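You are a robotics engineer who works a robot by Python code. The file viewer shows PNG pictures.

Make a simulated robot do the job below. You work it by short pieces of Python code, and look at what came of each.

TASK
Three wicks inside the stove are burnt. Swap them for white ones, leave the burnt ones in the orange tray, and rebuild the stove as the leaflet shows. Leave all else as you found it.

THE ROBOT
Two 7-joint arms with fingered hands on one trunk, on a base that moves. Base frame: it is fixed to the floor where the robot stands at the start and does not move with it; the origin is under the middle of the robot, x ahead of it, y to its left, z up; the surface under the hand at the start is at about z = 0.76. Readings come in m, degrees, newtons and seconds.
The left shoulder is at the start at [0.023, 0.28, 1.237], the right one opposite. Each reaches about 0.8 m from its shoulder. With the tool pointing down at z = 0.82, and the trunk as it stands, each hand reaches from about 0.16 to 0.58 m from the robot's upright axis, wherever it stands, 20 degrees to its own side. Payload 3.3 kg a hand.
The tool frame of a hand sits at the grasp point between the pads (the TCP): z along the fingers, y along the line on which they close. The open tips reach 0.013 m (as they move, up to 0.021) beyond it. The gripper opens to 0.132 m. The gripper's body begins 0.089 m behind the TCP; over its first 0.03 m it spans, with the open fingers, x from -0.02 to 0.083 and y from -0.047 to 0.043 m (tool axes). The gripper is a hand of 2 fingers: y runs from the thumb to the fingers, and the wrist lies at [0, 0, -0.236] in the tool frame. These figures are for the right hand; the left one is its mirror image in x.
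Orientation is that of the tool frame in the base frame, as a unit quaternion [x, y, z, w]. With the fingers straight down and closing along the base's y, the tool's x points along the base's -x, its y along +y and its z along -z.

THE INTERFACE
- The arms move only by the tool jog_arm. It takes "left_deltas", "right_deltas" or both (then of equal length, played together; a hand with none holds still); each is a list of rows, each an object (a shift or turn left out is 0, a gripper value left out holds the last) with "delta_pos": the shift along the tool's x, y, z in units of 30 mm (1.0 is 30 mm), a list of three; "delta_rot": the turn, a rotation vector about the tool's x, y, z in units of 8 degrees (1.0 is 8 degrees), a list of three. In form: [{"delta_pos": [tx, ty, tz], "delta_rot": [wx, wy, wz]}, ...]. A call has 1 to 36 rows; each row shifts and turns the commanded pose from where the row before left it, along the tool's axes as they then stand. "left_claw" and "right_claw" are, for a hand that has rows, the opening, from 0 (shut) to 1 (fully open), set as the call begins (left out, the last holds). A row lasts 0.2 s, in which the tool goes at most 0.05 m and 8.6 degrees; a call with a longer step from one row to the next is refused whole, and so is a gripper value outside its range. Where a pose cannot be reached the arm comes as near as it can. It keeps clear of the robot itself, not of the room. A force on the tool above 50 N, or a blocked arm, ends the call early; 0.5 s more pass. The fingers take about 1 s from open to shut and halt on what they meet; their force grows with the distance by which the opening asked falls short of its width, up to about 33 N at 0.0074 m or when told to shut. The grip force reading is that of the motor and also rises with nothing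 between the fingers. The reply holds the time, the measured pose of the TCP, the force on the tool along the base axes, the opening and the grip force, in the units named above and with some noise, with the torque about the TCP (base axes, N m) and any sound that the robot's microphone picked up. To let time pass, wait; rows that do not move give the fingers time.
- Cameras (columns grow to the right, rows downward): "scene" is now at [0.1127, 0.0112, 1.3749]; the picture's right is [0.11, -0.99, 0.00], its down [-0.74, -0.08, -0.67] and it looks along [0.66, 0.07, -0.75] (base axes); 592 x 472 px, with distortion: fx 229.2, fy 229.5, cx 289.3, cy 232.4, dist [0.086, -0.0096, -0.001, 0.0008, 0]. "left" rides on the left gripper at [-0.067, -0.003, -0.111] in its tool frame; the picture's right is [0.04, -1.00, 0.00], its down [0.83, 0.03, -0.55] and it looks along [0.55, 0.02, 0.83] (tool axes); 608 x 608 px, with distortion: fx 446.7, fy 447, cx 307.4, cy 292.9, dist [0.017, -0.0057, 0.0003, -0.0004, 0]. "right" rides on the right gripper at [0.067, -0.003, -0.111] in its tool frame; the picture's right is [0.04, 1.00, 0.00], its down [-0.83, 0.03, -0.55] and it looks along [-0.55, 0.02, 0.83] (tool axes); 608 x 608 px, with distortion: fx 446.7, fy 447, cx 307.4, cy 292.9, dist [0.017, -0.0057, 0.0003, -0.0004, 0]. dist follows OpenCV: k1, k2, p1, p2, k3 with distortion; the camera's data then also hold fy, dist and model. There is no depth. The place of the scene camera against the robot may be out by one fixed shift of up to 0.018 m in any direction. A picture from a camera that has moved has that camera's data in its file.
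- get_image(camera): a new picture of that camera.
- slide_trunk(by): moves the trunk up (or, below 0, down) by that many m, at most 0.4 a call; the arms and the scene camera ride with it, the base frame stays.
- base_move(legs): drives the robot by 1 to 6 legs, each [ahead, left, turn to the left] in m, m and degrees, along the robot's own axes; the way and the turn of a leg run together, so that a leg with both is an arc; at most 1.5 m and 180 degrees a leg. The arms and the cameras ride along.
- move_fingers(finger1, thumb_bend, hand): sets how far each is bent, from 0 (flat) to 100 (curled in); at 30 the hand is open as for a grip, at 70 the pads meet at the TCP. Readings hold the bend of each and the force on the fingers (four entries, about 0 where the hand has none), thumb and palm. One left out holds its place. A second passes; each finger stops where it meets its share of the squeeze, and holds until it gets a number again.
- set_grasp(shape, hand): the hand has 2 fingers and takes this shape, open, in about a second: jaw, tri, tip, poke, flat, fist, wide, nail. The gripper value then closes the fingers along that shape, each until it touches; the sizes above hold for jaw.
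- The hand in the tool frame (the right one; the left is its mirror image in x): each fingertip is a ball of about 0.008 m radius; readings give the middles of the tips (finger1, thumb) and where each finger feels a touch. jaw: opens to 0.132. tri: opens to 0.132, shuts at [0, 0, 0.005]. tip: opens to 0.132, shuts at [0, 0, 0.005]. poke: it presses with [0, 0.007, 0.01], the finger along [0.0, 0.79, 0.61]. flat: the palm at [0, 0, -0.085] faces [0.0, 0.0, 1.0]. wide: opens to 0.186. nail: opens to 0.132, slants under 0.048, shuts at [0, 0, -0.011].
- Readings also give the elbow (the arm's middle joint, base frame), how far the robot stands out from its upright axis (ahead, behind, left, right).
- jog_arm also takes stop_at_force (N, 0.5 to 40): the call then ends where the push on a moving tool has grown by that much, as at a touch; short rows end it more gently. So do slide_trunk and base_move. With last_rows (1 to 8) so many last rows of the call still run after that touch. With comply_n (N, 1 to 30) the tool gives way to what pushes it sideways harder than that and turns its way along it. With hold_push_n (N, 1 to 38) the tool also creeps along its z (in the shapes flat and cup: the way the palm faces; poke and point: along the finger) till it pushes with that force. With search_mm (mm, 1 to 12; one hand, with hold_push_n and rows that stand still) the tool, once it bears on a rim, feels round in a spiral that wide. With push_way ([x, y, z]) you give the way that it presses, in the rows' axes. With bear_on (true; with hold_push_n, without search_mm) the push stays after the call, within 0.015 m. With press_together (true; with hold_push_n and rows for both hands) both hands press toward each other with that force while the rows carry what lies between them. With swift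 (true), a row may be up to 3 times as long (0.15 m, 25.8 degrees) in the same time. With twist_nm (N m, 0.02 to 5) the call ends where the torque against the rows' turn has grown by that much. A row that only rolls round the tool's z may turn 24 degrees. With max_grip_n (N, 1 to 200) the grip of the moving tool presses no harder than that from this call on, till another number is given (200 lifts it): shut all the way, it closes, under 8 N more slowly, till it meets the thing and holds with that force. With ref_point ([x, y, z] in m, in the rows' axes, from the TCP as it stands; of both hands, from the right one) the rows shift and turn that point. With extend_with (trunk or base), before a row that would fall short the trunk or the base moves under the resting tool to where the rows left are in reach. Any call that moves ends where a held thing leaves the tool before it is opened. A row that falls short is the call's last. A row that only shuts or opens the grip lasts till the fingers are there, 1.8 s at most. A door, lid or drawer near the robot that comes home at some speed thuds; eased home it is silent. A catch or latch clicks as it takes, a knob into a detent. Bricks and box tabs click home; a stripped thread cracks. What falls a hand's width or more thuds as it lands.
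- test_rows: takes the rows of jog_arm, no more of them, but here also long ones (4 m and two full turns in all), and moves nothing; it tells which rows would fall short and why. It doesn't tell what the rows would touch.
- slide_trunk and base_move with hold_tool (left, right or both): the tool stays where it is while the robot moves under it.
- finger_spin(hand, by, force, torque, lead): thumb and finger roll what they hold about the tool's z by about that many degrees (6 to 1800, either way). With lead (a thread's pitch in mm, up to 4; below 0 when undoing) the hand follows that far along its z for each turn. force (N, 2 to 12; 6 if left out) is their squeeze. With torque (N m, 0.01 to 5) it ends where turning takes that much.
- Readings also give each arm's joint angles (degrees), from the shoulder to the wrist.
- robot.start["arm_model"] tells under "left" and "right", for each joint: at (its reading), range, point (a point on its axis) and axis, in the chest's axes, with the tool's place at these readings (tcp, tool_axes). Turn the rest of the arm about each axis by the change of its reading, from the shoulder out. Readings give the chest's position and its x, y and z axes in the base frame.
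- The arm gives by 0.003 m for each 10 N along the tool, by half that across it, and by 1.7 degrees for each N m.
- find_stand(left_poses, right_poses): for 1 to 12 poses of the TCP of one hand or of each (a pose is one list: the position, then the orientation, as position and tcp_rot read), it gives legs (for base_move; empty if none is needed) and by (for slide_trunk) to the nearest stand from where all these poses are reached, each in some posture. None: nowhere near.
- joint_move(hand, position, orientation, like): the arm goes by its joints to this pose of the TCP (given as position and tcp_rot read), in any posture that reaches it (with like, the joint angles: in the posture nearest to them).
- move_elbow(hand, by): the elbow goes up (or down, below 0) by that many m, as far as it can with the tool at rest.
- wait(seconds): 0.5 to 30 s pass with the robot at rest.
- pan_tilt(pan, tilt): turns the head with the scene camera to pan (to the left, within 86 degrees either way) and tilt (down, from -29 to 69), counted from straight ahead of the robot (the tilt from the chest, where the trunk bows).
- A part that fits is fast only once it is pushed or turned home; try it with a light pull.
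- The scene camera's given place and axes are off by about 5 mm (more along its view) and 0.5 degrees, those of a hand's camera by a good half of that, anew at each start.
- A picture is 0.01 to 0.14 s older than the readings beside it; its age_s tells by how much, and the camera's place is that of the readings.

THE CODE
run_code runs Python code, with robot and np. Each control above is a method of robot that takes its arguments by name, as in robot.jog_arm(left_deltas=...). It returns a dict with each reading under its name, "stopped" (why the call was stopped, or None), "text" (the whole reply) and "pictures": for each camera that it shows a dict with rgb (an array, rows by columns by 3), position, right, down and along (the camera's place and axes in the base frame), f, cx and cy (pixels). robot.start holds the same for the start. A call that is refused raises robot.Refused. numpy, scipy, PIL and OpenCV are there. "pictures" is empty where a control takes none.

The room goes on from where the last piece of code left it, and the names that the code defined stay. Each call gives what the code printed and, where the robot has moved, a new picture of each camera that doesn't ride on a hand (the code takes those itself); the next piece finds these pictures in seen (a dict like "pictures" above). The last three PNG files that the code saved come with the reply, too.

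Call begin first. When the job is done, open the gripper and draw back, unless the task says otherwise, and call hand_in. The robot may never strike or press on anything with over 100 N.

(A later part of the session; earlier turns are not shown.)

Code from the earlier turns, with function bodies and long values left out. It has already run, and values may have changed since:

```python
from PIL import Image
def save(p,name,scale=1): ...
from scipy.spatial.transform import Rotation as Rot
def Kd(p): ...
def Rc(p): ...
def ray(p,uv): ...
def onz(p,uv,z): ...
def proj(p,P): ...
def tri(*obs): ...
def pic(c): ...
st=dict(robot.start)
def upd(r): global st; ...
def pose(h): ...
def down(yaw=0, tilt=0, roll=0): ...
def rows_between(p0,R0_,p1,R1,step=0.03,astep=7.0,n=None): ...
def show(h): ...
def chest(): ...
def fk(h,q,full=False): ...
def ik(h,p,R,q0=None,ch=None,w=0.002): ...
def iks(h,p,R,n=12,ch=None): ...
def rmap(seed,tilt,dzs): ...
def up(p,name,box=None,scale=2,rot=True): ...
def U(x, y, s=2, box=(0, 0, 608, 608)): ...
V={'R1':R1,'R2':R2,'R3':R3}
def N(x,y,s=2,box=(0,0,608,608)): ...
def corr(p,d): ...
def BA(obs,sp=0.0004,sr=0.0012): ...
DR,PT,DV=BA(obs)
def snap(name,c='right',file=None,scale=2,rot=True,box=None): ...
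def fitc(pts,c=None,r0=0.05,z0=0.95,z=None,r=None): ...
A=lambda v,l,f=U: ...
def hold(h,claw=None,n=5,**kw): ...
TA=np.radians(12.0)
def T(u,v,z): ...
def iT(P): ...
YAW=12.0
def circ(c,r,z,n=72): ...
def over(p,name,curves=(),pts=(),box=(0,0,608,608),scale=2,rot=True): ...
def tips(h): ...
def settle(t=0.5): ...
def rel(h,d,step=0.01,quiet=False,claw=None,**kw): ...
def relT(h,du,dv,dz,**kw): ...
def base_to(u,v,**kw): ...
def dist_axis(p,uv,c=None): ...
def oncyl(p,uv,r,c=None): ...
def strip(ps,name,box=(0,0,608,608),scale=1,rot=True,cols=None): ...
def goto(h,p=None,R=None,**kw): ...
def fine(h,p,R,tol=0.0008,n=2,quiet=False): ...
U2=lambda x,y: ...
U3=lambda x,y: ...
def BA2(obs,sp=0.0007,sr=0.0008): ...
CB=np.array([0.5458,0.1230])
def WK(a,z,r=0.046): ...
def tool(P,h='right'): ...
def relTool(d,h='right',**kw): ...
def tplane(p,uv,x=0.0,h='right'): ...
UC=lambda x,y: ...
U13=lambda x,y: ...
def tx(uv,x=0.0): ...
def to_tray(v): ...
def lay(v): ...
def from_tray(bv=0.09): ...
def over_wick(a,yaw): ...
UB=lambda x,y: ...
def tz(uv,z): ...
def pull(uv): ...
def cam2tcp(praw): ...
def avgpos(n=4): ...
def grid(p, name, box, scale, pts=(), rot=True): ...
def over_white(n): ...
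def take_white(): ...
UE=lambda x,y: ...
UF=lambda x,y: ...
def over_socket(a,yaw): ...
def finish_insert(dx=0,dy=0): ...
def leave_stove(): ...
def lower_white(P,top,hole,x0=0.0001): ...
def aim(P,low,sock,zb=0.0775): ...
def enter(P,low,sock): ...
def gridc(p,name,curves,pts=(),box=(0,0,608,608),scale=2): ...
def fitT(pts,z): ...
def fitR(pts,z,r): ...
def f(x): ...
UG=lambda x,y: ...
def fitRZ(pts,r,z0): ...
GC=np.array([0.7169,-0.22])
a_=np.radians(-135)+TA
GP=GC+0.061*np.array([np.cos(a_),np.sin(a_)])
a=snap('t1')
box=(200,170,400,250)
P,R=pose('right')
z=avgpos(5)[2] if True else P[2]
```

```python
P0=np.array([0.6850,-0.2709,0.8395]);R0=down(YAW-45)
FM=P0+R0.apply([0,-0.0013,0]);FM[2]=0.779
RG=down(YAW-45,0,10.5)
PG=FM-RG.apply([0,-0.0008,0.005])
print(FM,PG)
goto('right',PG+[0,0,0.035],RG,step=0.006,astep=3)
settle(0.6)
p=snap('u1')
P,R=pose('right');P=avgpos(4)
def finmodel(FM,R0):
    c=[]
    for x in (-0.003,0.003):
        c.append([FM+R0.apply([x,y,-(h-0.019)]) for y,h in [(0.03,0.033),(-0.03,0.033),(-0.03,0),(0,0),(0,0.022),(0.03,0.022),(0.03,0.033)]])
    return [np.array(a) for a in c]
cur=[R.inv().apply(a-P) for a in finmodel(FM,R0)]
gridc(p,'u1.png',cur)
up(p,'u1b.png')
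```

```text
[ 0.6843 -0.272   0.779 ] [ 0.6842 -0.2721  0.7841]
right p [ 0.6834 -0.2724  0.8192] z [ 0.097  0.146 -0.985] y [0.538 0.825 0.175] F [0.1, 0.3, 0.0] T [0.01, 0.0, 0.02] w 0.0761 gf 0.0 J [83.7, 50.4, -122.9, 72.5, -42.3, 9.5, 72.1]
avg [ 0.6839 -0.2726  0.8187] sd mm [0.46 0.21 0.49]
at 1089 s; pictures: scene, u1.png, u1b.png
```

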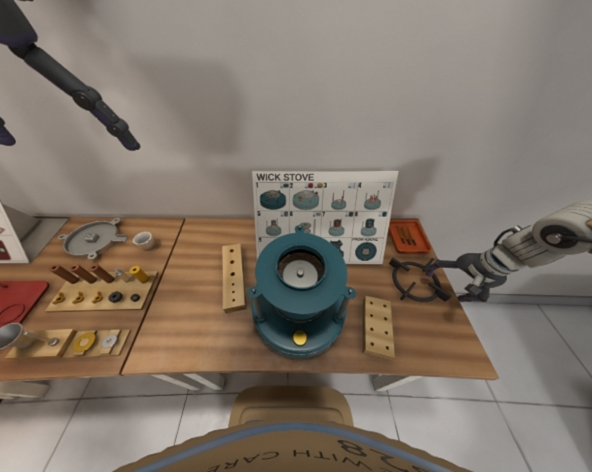

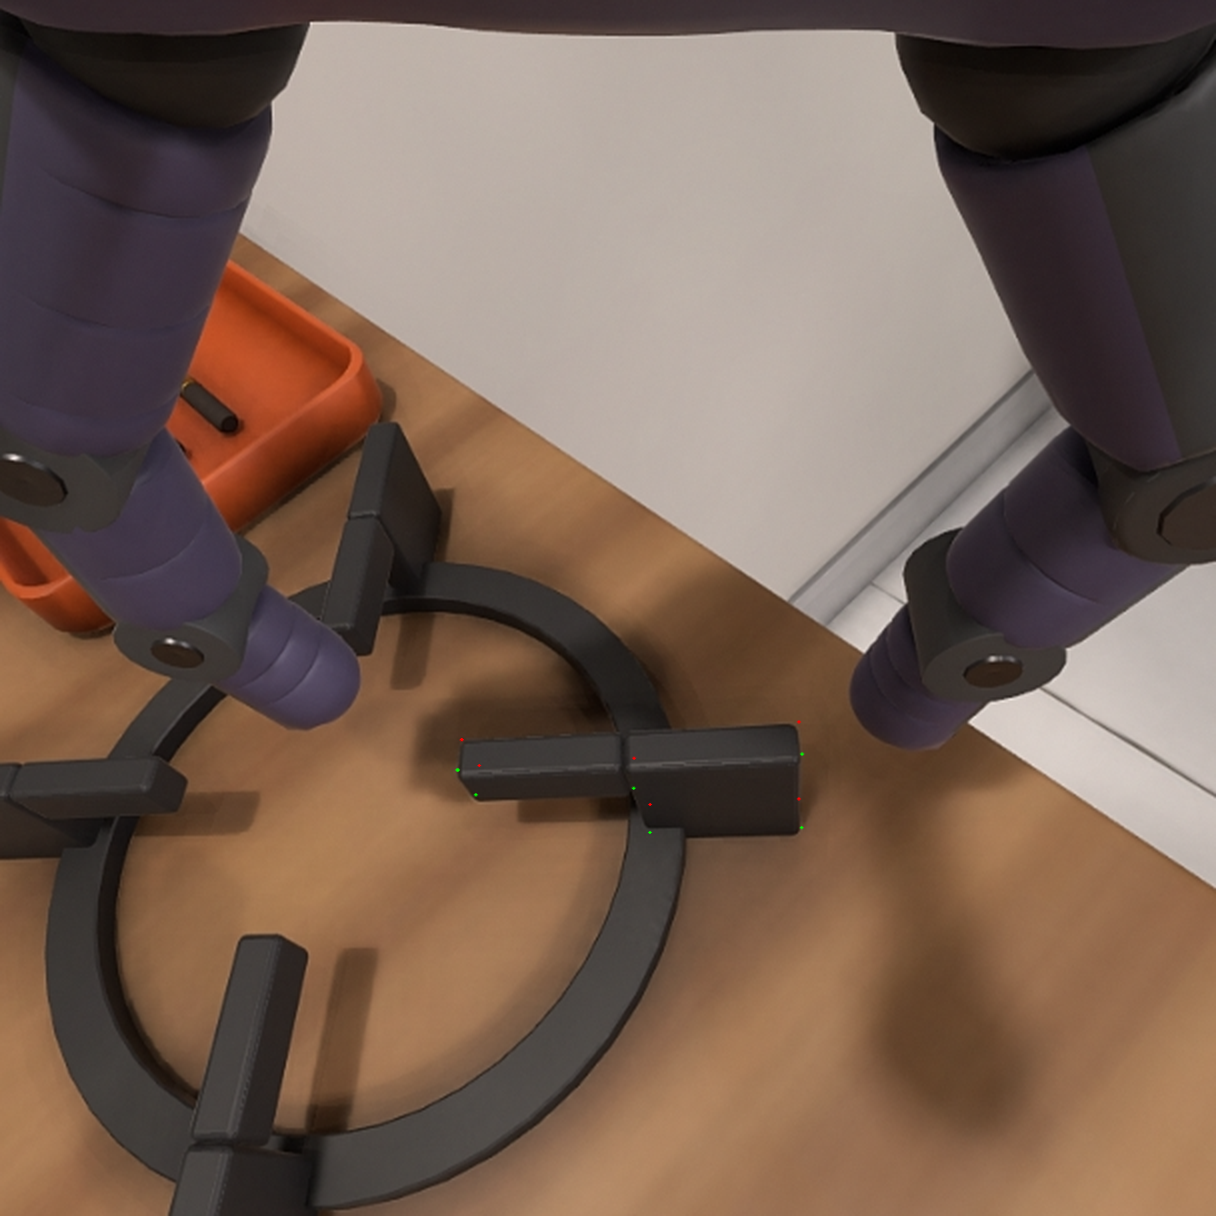

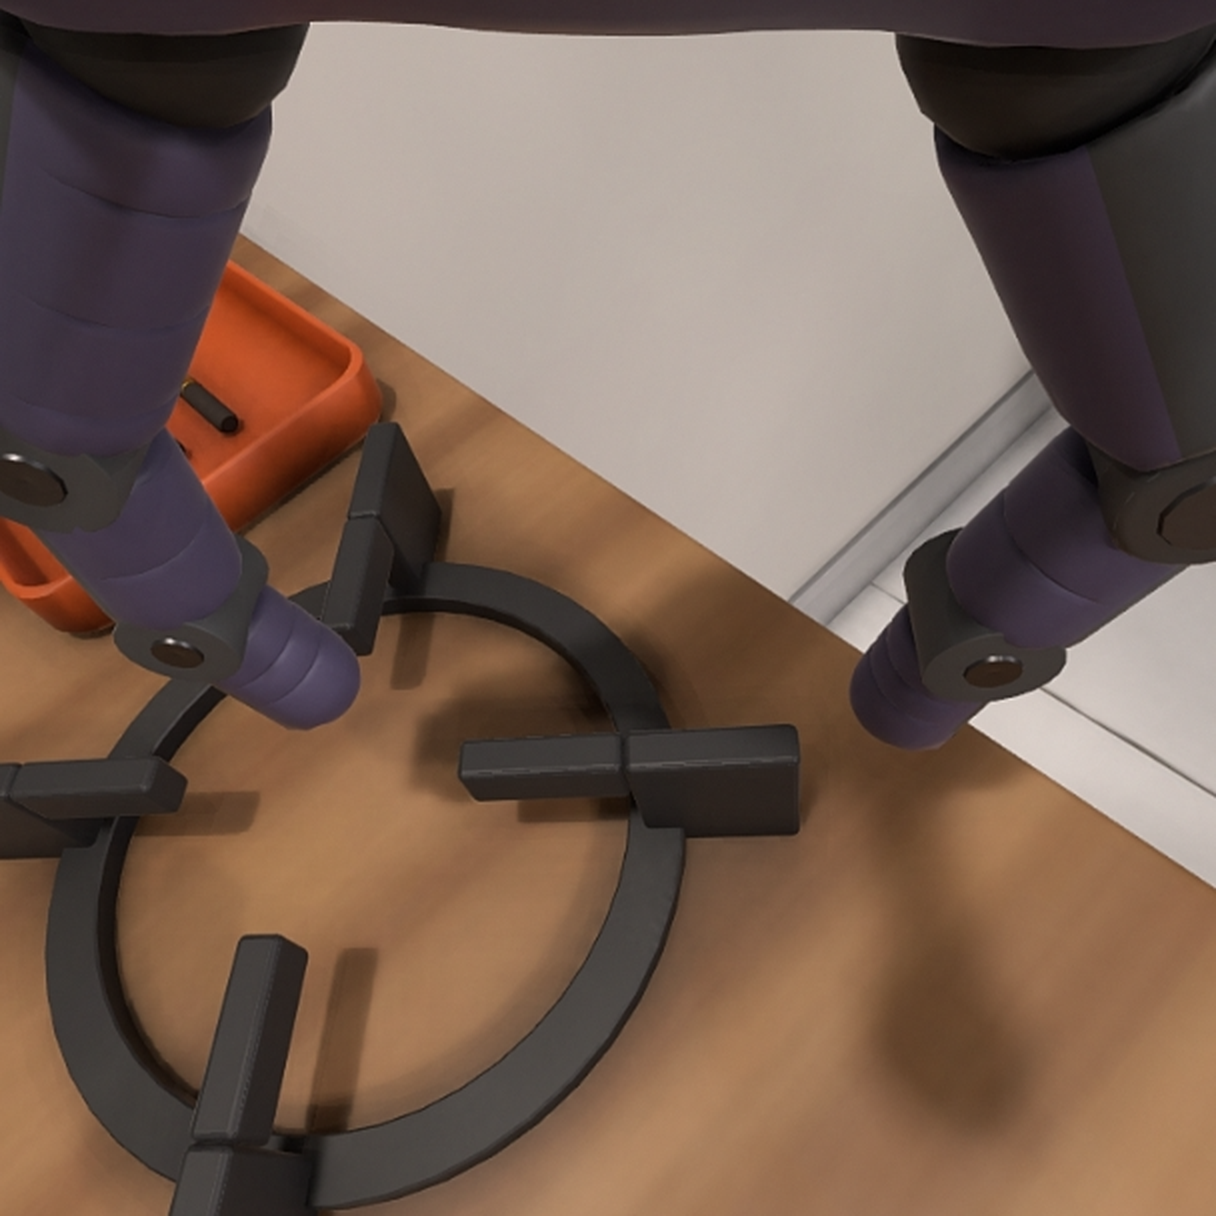

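```python
r=goto('right',PG,RG,step=0.004,astep=3,stop_at_force=3)
print(r['stopped'])
settle(0.6)
p=snap('u2')
P,R=pose('right');P=avgpos(4)
print('tips',tips('right'))
cur=[R.inv().apply(a-P) for a in finmodel(FM,R0)]
gridc(p,'u2.png',cur,box=(104,160,504,360),scale=3)
up(p,'u2b.png',(104,160,504,360),3)
```

```text
right p [ 0.6862 -0.2722  0.782 ] z [ 0.1    0.149 -0.984] y [0.537 0.824 0.179] F [-0.2, -0.4, 0.4] T [-0.02, 0.01, -0.02] w 0.0761 gf 0.1 J [77.2, 47.1, -122.2, 65.5, -37.5, 10.8, 70.9]
None
avg [ 0.6864 -0.272   0.783 ] sd mm [0.07 0.12 0.69]
tips [[ 0.7119 -0.2342  0.7855]
 [ 0.6612 -0.3103  0.7696]]
at 1094 s; pictures: scene, u2.png, u2b.png
```

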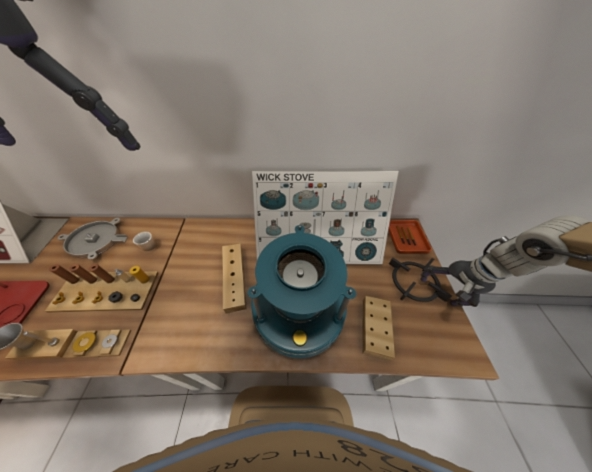

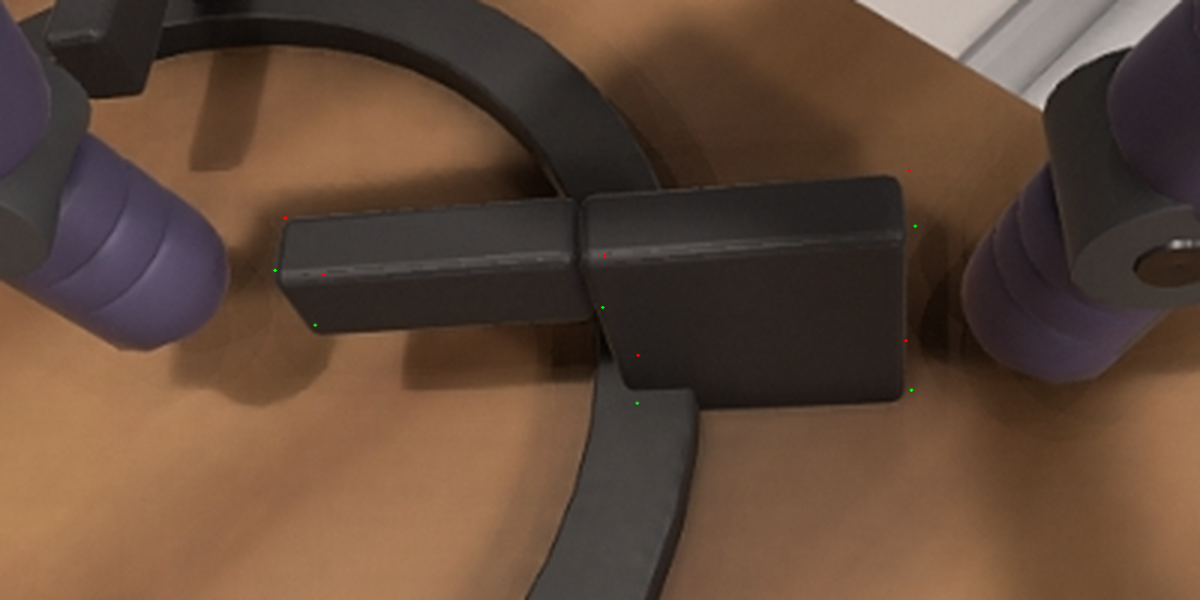

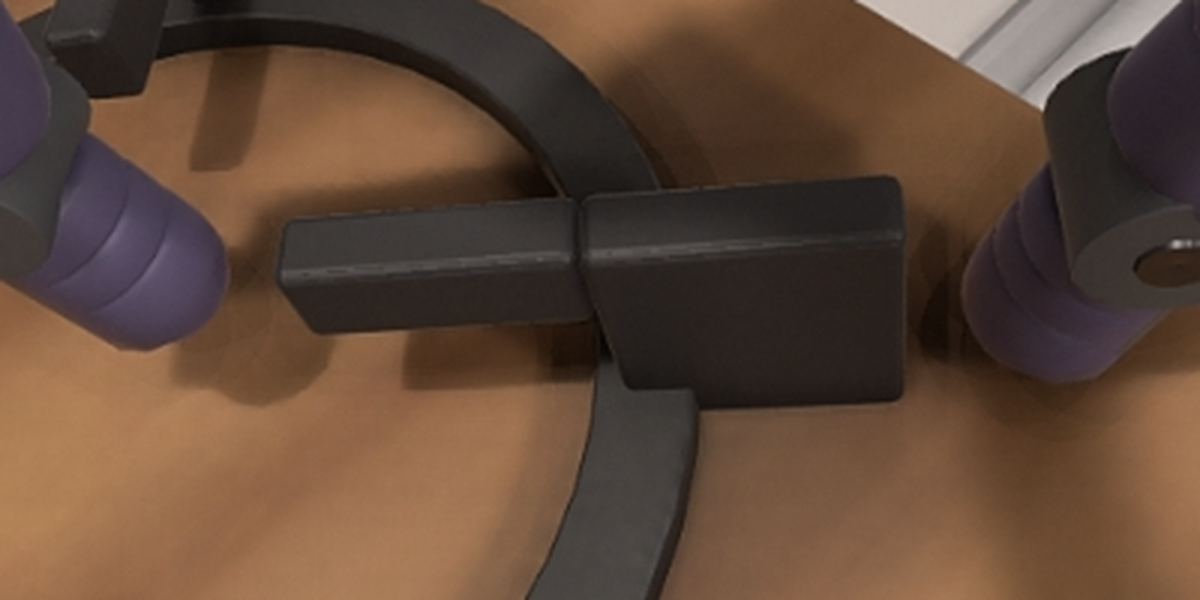

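```python
def grate_model(hh=0.021,t=0.003,H=0.033,ro=0.0675,ri=0.057,rh=0.007):
    # grate frame: origin centre of base, z up, gripped fin along -y
    cs=[]
    for k in range(4):
        Rk=Rot.from_euler('z',90*k,degrees=True)
        for x in (-t,t):
            poly=np.array([[x,-0.03,H],[x,-0.09,H],[x,-0.09,0],[x,-0.06,0],[x,-0.06,hh],[x,-0.03,hh],[x,-0.03,H]])
            pts=np.vstack([np.linspace(a,b,12) for a,b in zip(poly[:-1],poly[1:])])
            cs.append(Rk.apply(pts))
    a=np.linspace(0,2*np.pi,120)
    for r_,z_ in ((ro,rh),(ri,rh),(ro,0),(ri,0)):
        cs.append(np.c_[r_*np.cos(a),r_*np.sin(a),0*a+z_])
    return cs
GM=grate_model()
Rg=Rot.from_euler('z',YAW-45,degrees=True)
Gc=FM+Rg.apply([0,0.06,-0.019])
Rt=R.inv()*Rg; tt=R.inv().apply(Gc-P)
print(Gc,Rt.as_rotvec(degrees=True),tt)
gridc(V['u2'],'u2.png',[Rt.apply(c)+tt for c in GM])
up(V['u2'],'u2b.png')
```

```text
[ 0.717  -0.2217  0.76  ] [  -0.1922 -178.9871  -16.2419] [0.002  0.0538 0.0332]
at 1094 s; pictures: u2.png, u2b.png
```

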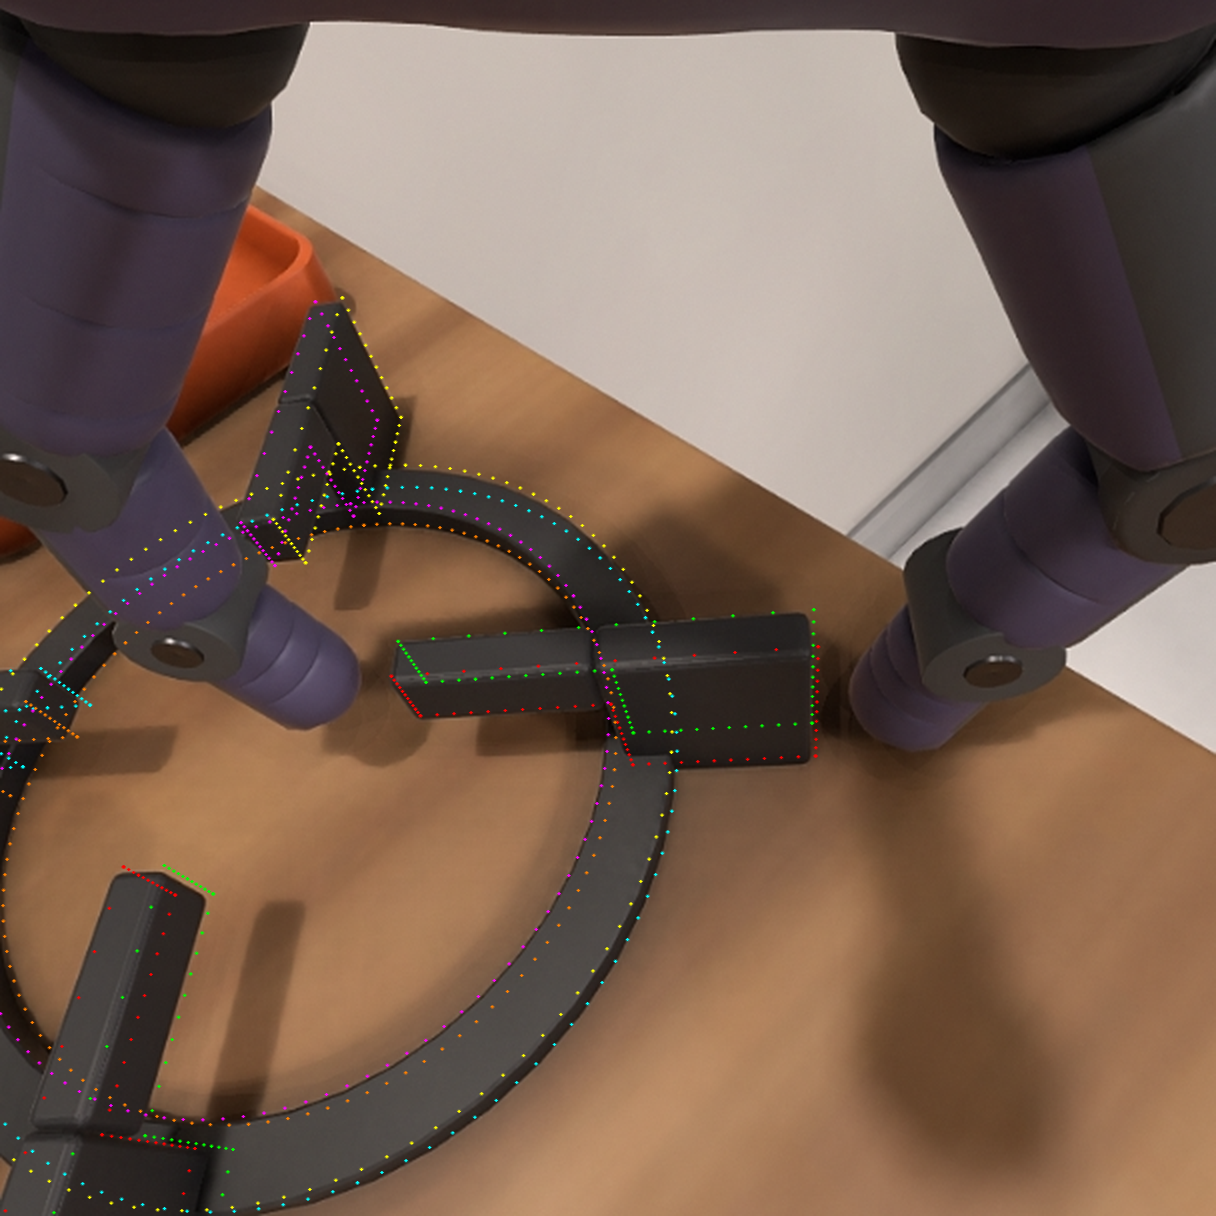

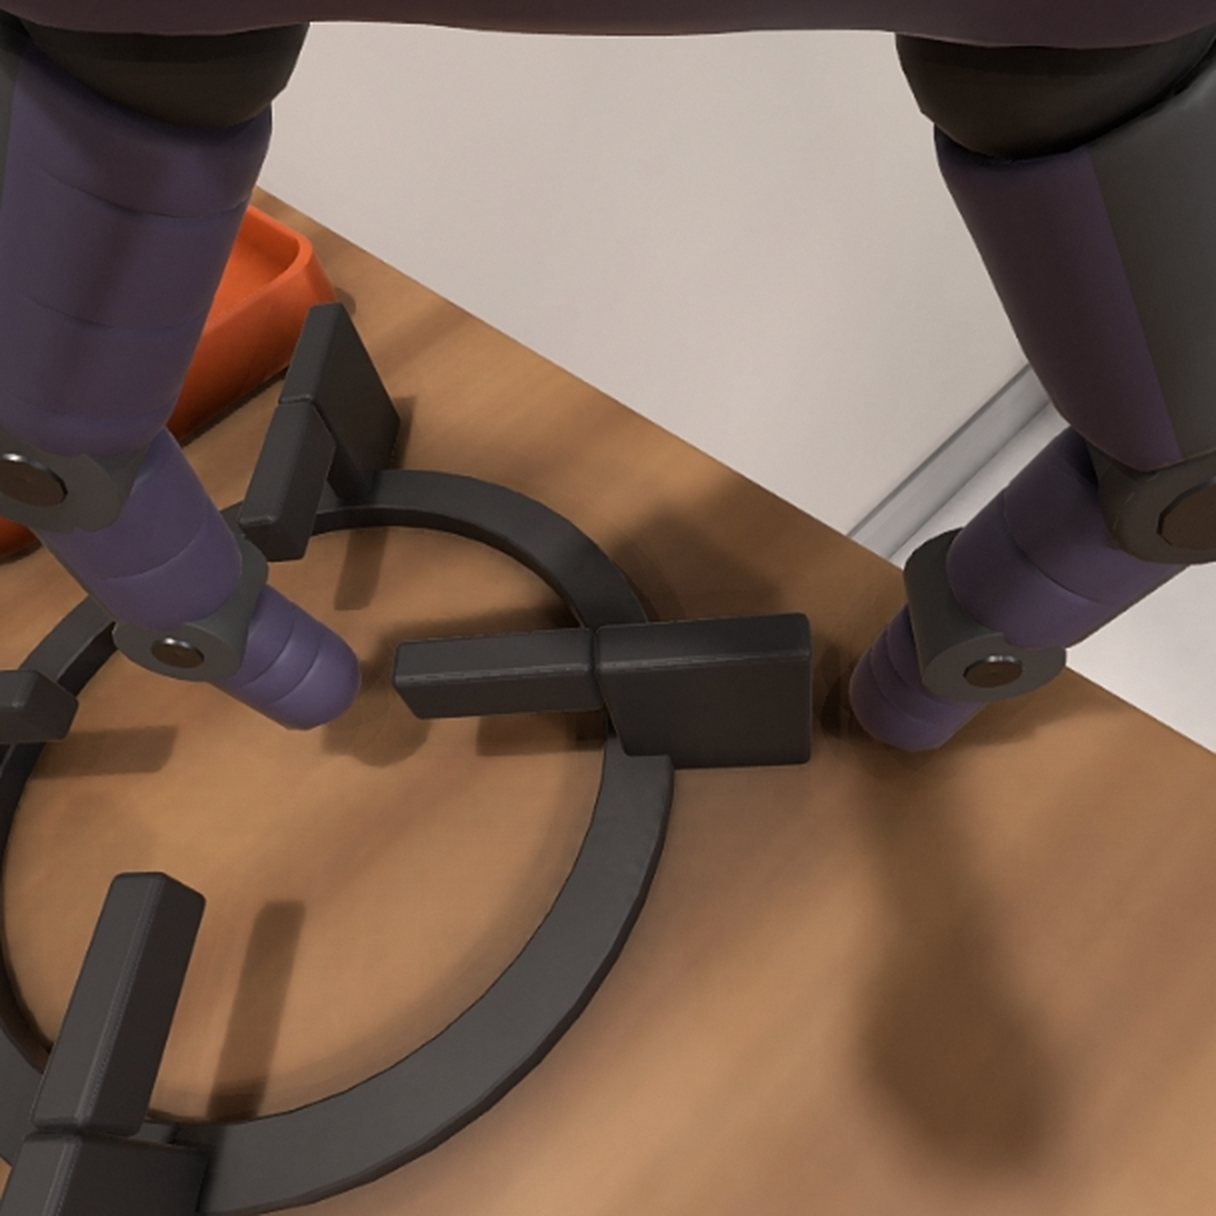

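```python
rel('right',R.apply([0.0022,0.0008,0])+[0,0,0.001],step=0.001)
settle(0.8)
p=snap('u3')
P,R=pose('right');P=avgpos(4)
tt3=tt-np.array([0.002,0.0002,-0.001])
print(tt3, R.inv().apply(Gc-P))
gridc(V['u3'],'u3.png',[Rt.apply(c)+tt3 for c in GM])
```

```text
right p [ 0.6832 -0.2714  0.7843] z [ 0.102  0.148 -0.984] y [0.537 0.824 0.18 ] F [0.7, 0.3, 0.5] T [-0.02, 0.0, 0.0] w 0.0761 gf 0.2 J [77.2, 47.4, -122.1, 66.5, -37.6, 10.1, 71.1]
avg [ 0.6834 -0.2707  0.7855] sd mm [0.05 0.26 0.41]
[-0.      0.0536  0.0342] [-0.0012  0.0539  0.0357]
at 1097 s; pictures: scene, u3.png
```

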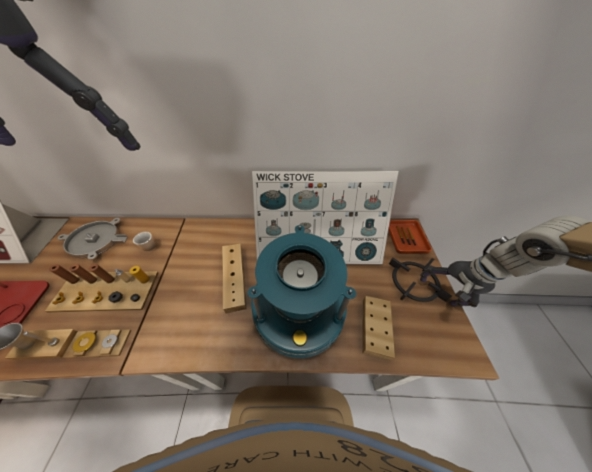

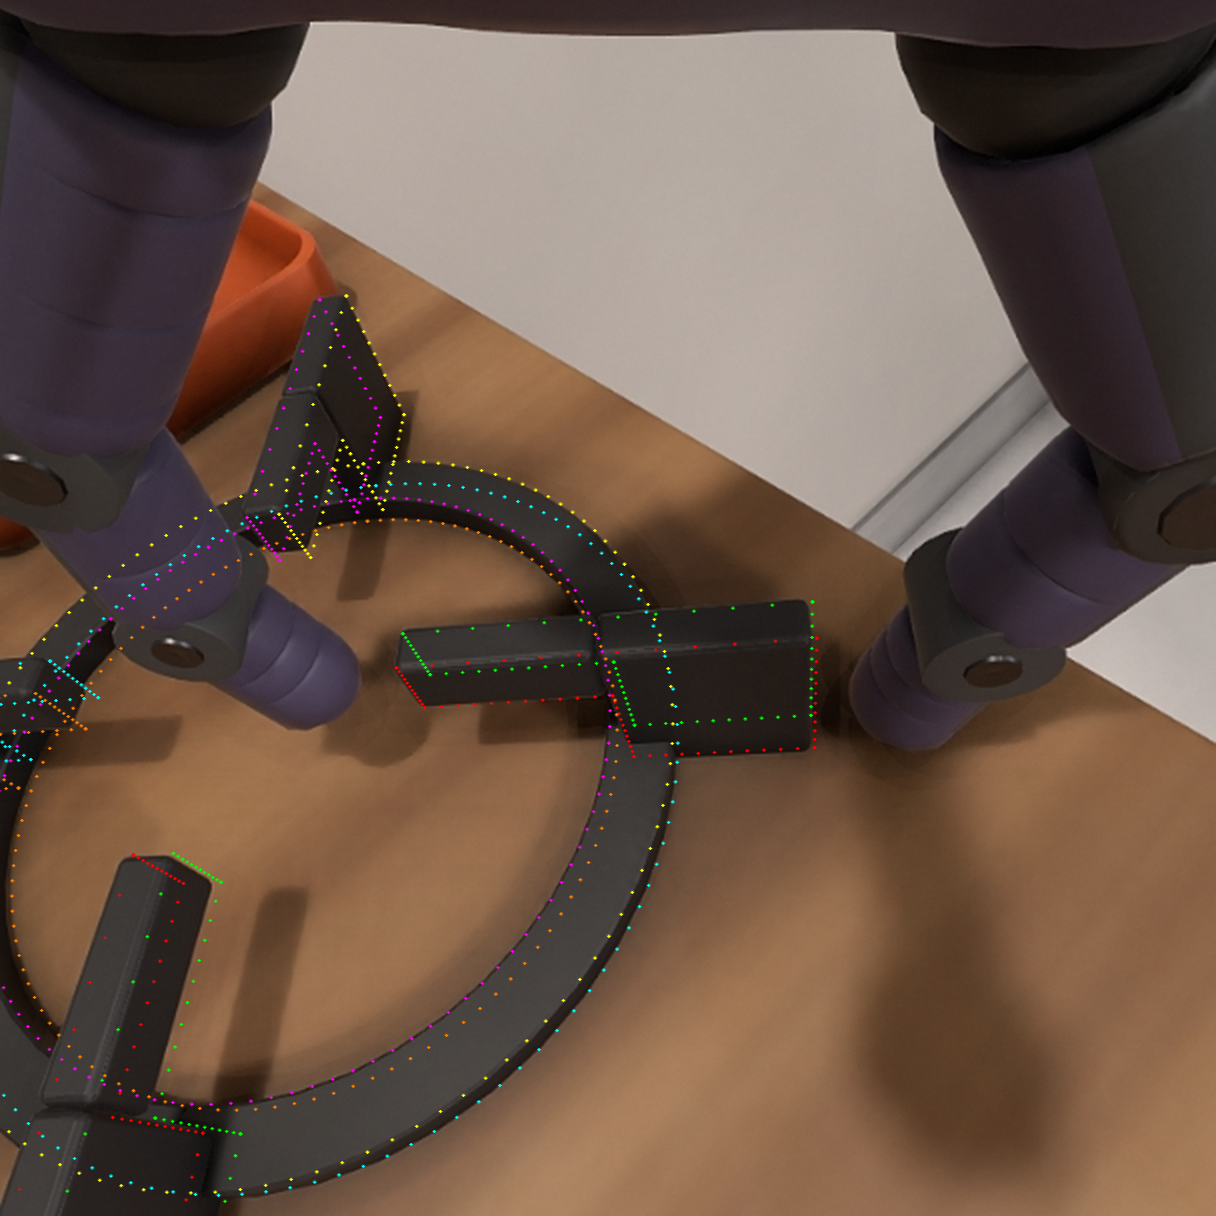

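```python
r=hold('right',0.3,6,max_grip_n=6);show('right');print(st['right_fingertips'])
snap('u4')
r=hold('right',0.3,5,max_grip_n=22);show('right');print(st['right_fingertips'])
print(r['text'][-900:])
snap('u5')
gridc(V['u5'],'u5.png',[Rt.apply(c)+tt3 for c in GM])
up(V['u5'],'u5b.png',(104,160,504,360),3)
```

```text
right p [ 0.6848 -0.2696  0.7838] z [ 0.1    0.147 -0.984] y [0.538 0.824 0.178] F [-0.7, -1.1, 0.1] T [-0.06, 0.0, -0.02] w 0.056 gf 6.0 J [77.3, 47.3, -122.1, 66.5, -37.8, 10.1, 71.1]
[[-0.0001, 0.036, 0.0053], [-0.0003, -0.0368, 0.0044]]
right p [ 0.6837 -0.2717  0.7849] z [ 0.101  0.151 -0.983] y [0.537 0.824 0.181] F [0.0, 0.1, -1.0] T [-0.21, 0.14, 0.01] w 0.0542 gf 22.1 J [77.4, 47.6, -122.0, 66.5, -37.7, 10.3, 70.9]
[[-0.0002, 0.0344, 0.0053], [-0.0001, -0.0358, 0.0036]]
]
right_tcp_rot: [0.284, 0.955, 0.087, 0.027]
right_force: [0.0, 0.1, -1.0]
right_mean force: [-0.21, -0.65, -0.23]
right_ft_torque: [-0.21, 0.14, 0.01]
right_gripper_width: 0.0542
right_grasp_force: 22.1
right_shape: jaw
right_bend: [53.0, 53.0]
right_finger forces: [22.5, 0.1, 0.1, 0.0, 22.4, 0.0]
right_fingertips: [[-0.0002, 0.0344, 0.0053], [-0.0001, -0.0358, 0.0036]]
right_touch: [[-0.0004, 0.0315, 0.0038], [-0.0002, -0.0295, 0.0052]]
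right_joint angles: [77.4, 47.6, -122.0, 66.5, -37.7, 10.3, 70.9]
right_elbow: [0.496, -0.36, 1.2168]
right joints allow a turn about the tool's z of: [360.0, -250.0]
trunk travel left (down, up): [-0.561, 0.2]
robot x, y, heading: [0.1756, 0.0637, 12.1]
stands out: [0.498, 0.307, 0.395, 0.552]
chest position: [0.1811, 0.0613, 1.2798]
chest axes: [[0.978, 0.2083, -0.0129], [-0.2083, 0.9781, 0.0013], [0.0129, 0.0014, 0.9999]]
head pan, tilt: [0.0, 50.0]
at 1101 s; pictures: scene, u5.png, u5b.png
```

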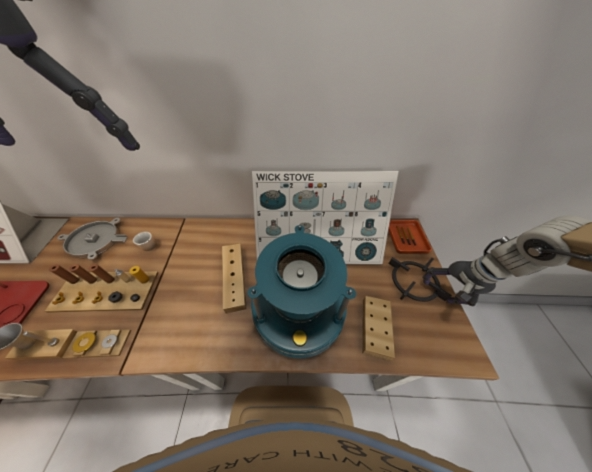

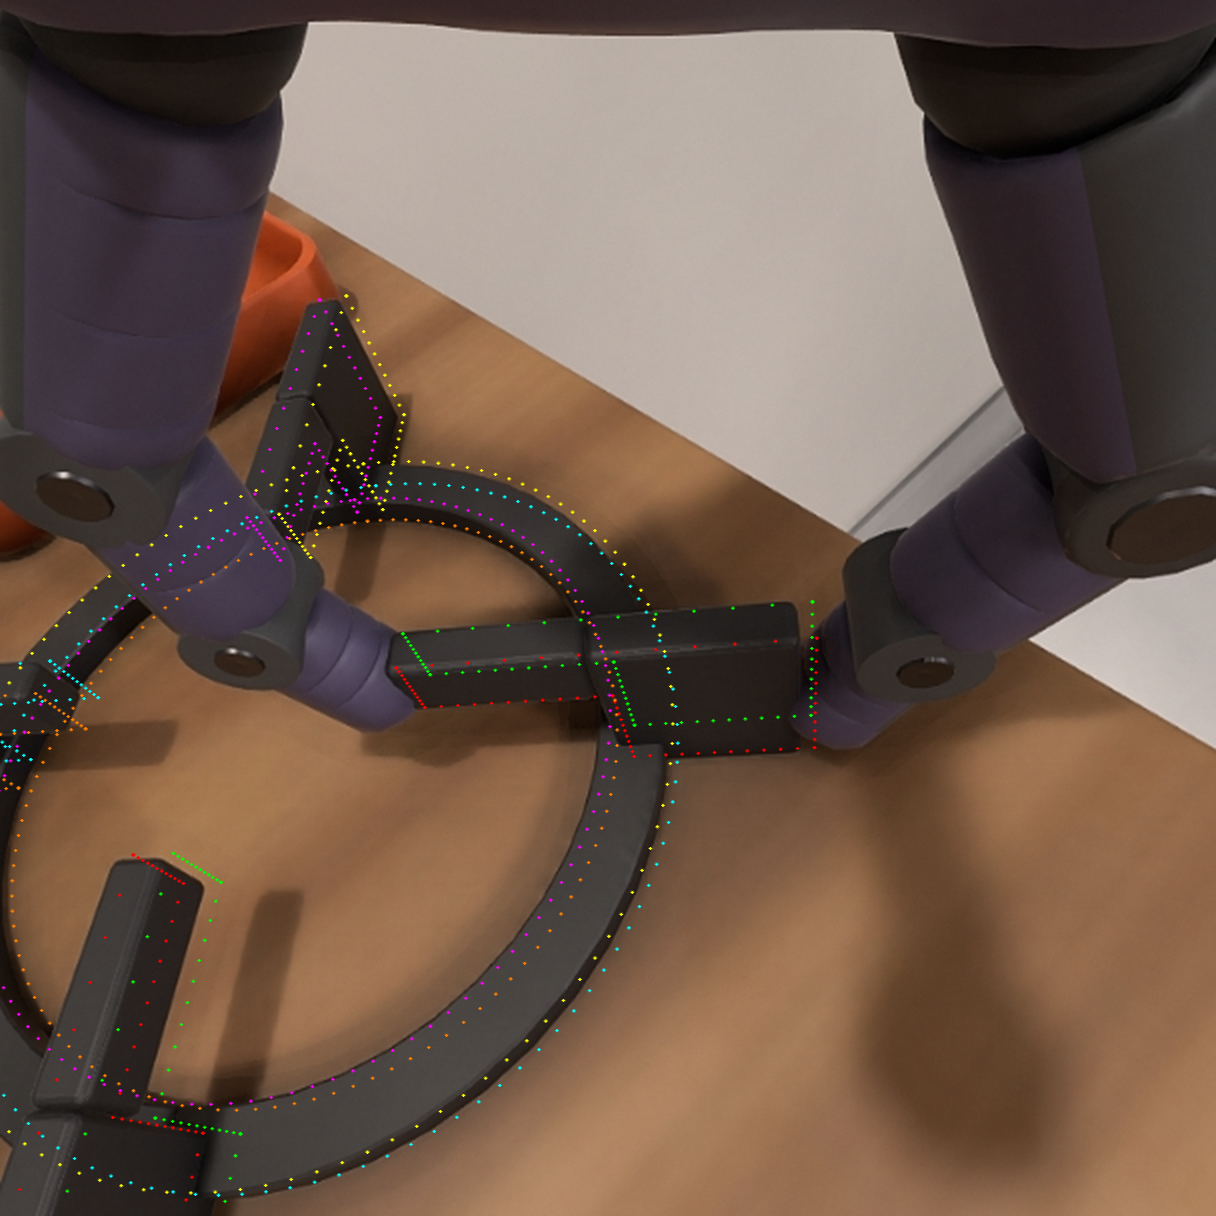

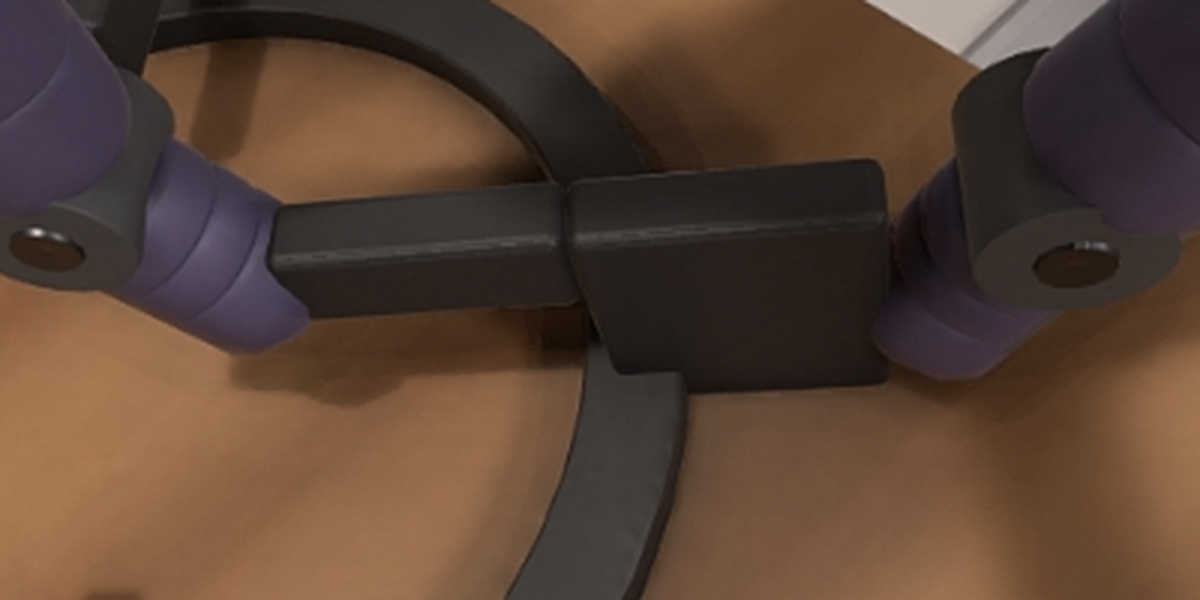

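```python
def rep(n):
    snap(n);print(n,'t',round(st['time'],1) if 'time' in st else None,'w',st['right_gripper_width'],'F',st['right_force'],'T',st['right_ft_torque'],'touch',st['right_touch'],'tips',st['right_fingertips'])
r=rel('right',[0,0,0.007],step=0.002);rep('u6')
for i in range(2):
    rel('right',[0,0,0.005],step=0.002,quiet=True);rel('right',[0,0,-0.005],step=0.002,quiet=True)
settle(1.0);rep('u7')
settle(3.0);rep('u8')
strip([V['u5'],V['u6'],V['u7'],V['u8']],'s.png',(150,0,608,608),0.9)
a=V['u6']['rgb'].astype(float).mean(2);b=V['u8']['rgb'].astype(float).mean(2)
im=np.dstack([a,b,b]);Image.fromarray(np.clip(im*1.6,0,255).astype('uint8')).resize((1216,1216),Image.LANCZOS).rotate(180).save('d.png')
```

```text
right p [ 0.6843 -0.2695  0.7929] z [ 0.101  0.153 -0.983] y [0.535 0.824 0.183] F [0.5, -0.1, -5.0] T [-0.23, 0.14, 0.0] w 0.0542 gf 21.5 J [78.5, 48.4, -121.7, 68.2, -38.8, 9.8, 71.1]
u6 t None w 0.0542 F [0.5, -0.1, -5.0] T [-0.23, 0.14, 0.0] touch [[0.0003, 0.0316, 0.0043], [-0.0004, -0.0301, 0.0051]] tips [[-0.0002, 0.0344, 0.0053], [-0.0001, -0.0358, 0.0036]]
u7 t None w 0.0542 F [0.7, 0.0, -3.8] T [-0.25, 0.14, -0.03] touch [[0.0004, 0.0309, 0.0044], [0.0, -0.0299, 0.0049]] tips [[-0.0002, 0.0344, 0.0053], [-0.0001, -0.0358, 0.0036]]
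u8 t None w 0.0541 F [-0.2, 0.1, -4.2] T [-0.24, 0.14, 0.01] touch [[-0.0003, 0.0319, 0.0036], [0.0, -0.031, 0.0063]] tips [[-0.0002, 0.0344, 0.0053], [0.0, -0.0361, 0.0047]]
at 1110 s; pictures: scene, s.png, d.png
```

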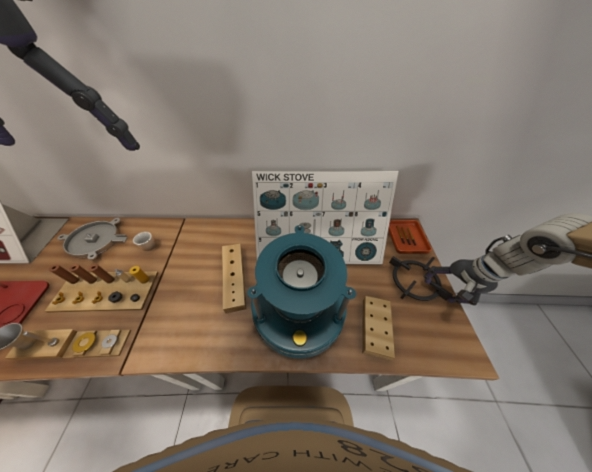

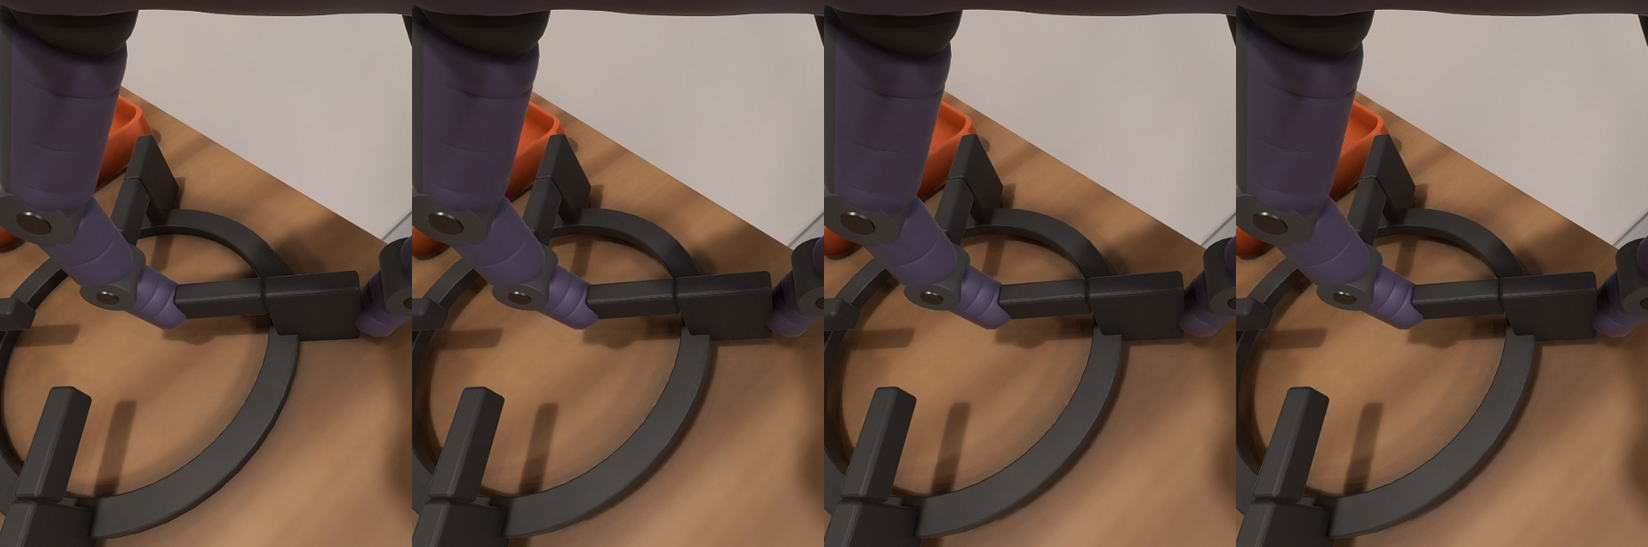

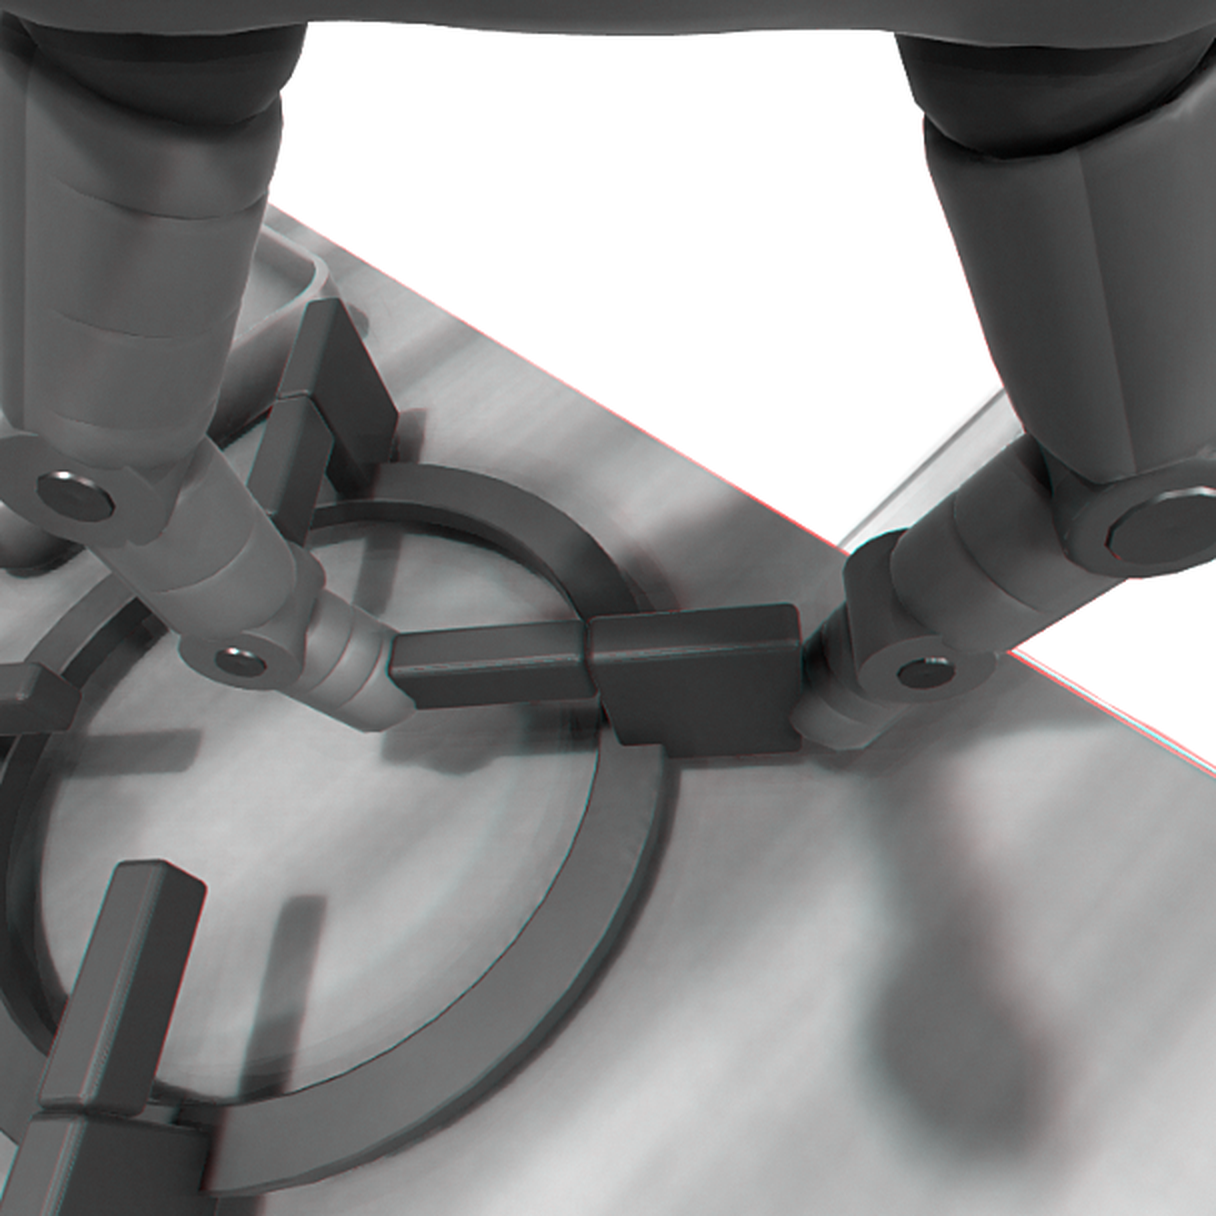

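```python
tg=np.array([0.0002,0.0553,0.0342])
gridc(V['u8'],'u8.png',[Rt.apply(c)+tg for c in GM])
P,R=pose('right')
print('grate centre',P+R.apply(tg),iT(P+R.apply(tg)),'up axis',(R*Rt).apply([0,0,1]))
RS=down(YAW,0,10.5)
def tcp_for(c,Rw): return np.array(c)-Rw.apply(tg)
way=[(tcp_for(T(0.085,-0.373,0.90),RG),RG),(tcp_for(T(0.03,-0.34,1.035),down(YAW-30,0,10.5)),down(YAW-30,0,10.5)),(tcp_for(T(0.0,-0.2,1.04),RS),RS),(tcp_for(T(0,0,1.03),RS),RS),(tcp_for(T(0,0,0.99),RS),RS)]
rows=[];p0,R0_=P,R
for p1,R1 in way:
    rows+=rows_between(p0,R0_,p1,R1,0.04);p0,R0_=p1,R1
print(len(rows),[np.round(w[0],3) for w in way])
print(robot.test_rows(right_deltas=rows)['text'][:600])
```

```text
grate centre [ 0.7167 -0.2195  0.7684] [ 0.0954 -0.3705  0.7684] up axis [ 0.0003 -0.0065  1.    ]
20 [array([ 0.674, -0.275,  0.924]), array([ 0.628, -0.261,  1.059]), array([ 0.601, -0.132,  1.064]), array([0.559, 0.064, 1.054]), array([0.559, 0.064, 1.014])]
every row is in reach
right fingertips at the last pose, as now bent (base frame): [[0.55, 0.097, 1.015], [0.565, 0.029, 1.002]]
at 1110 s; pictures: scene, u8.png
```

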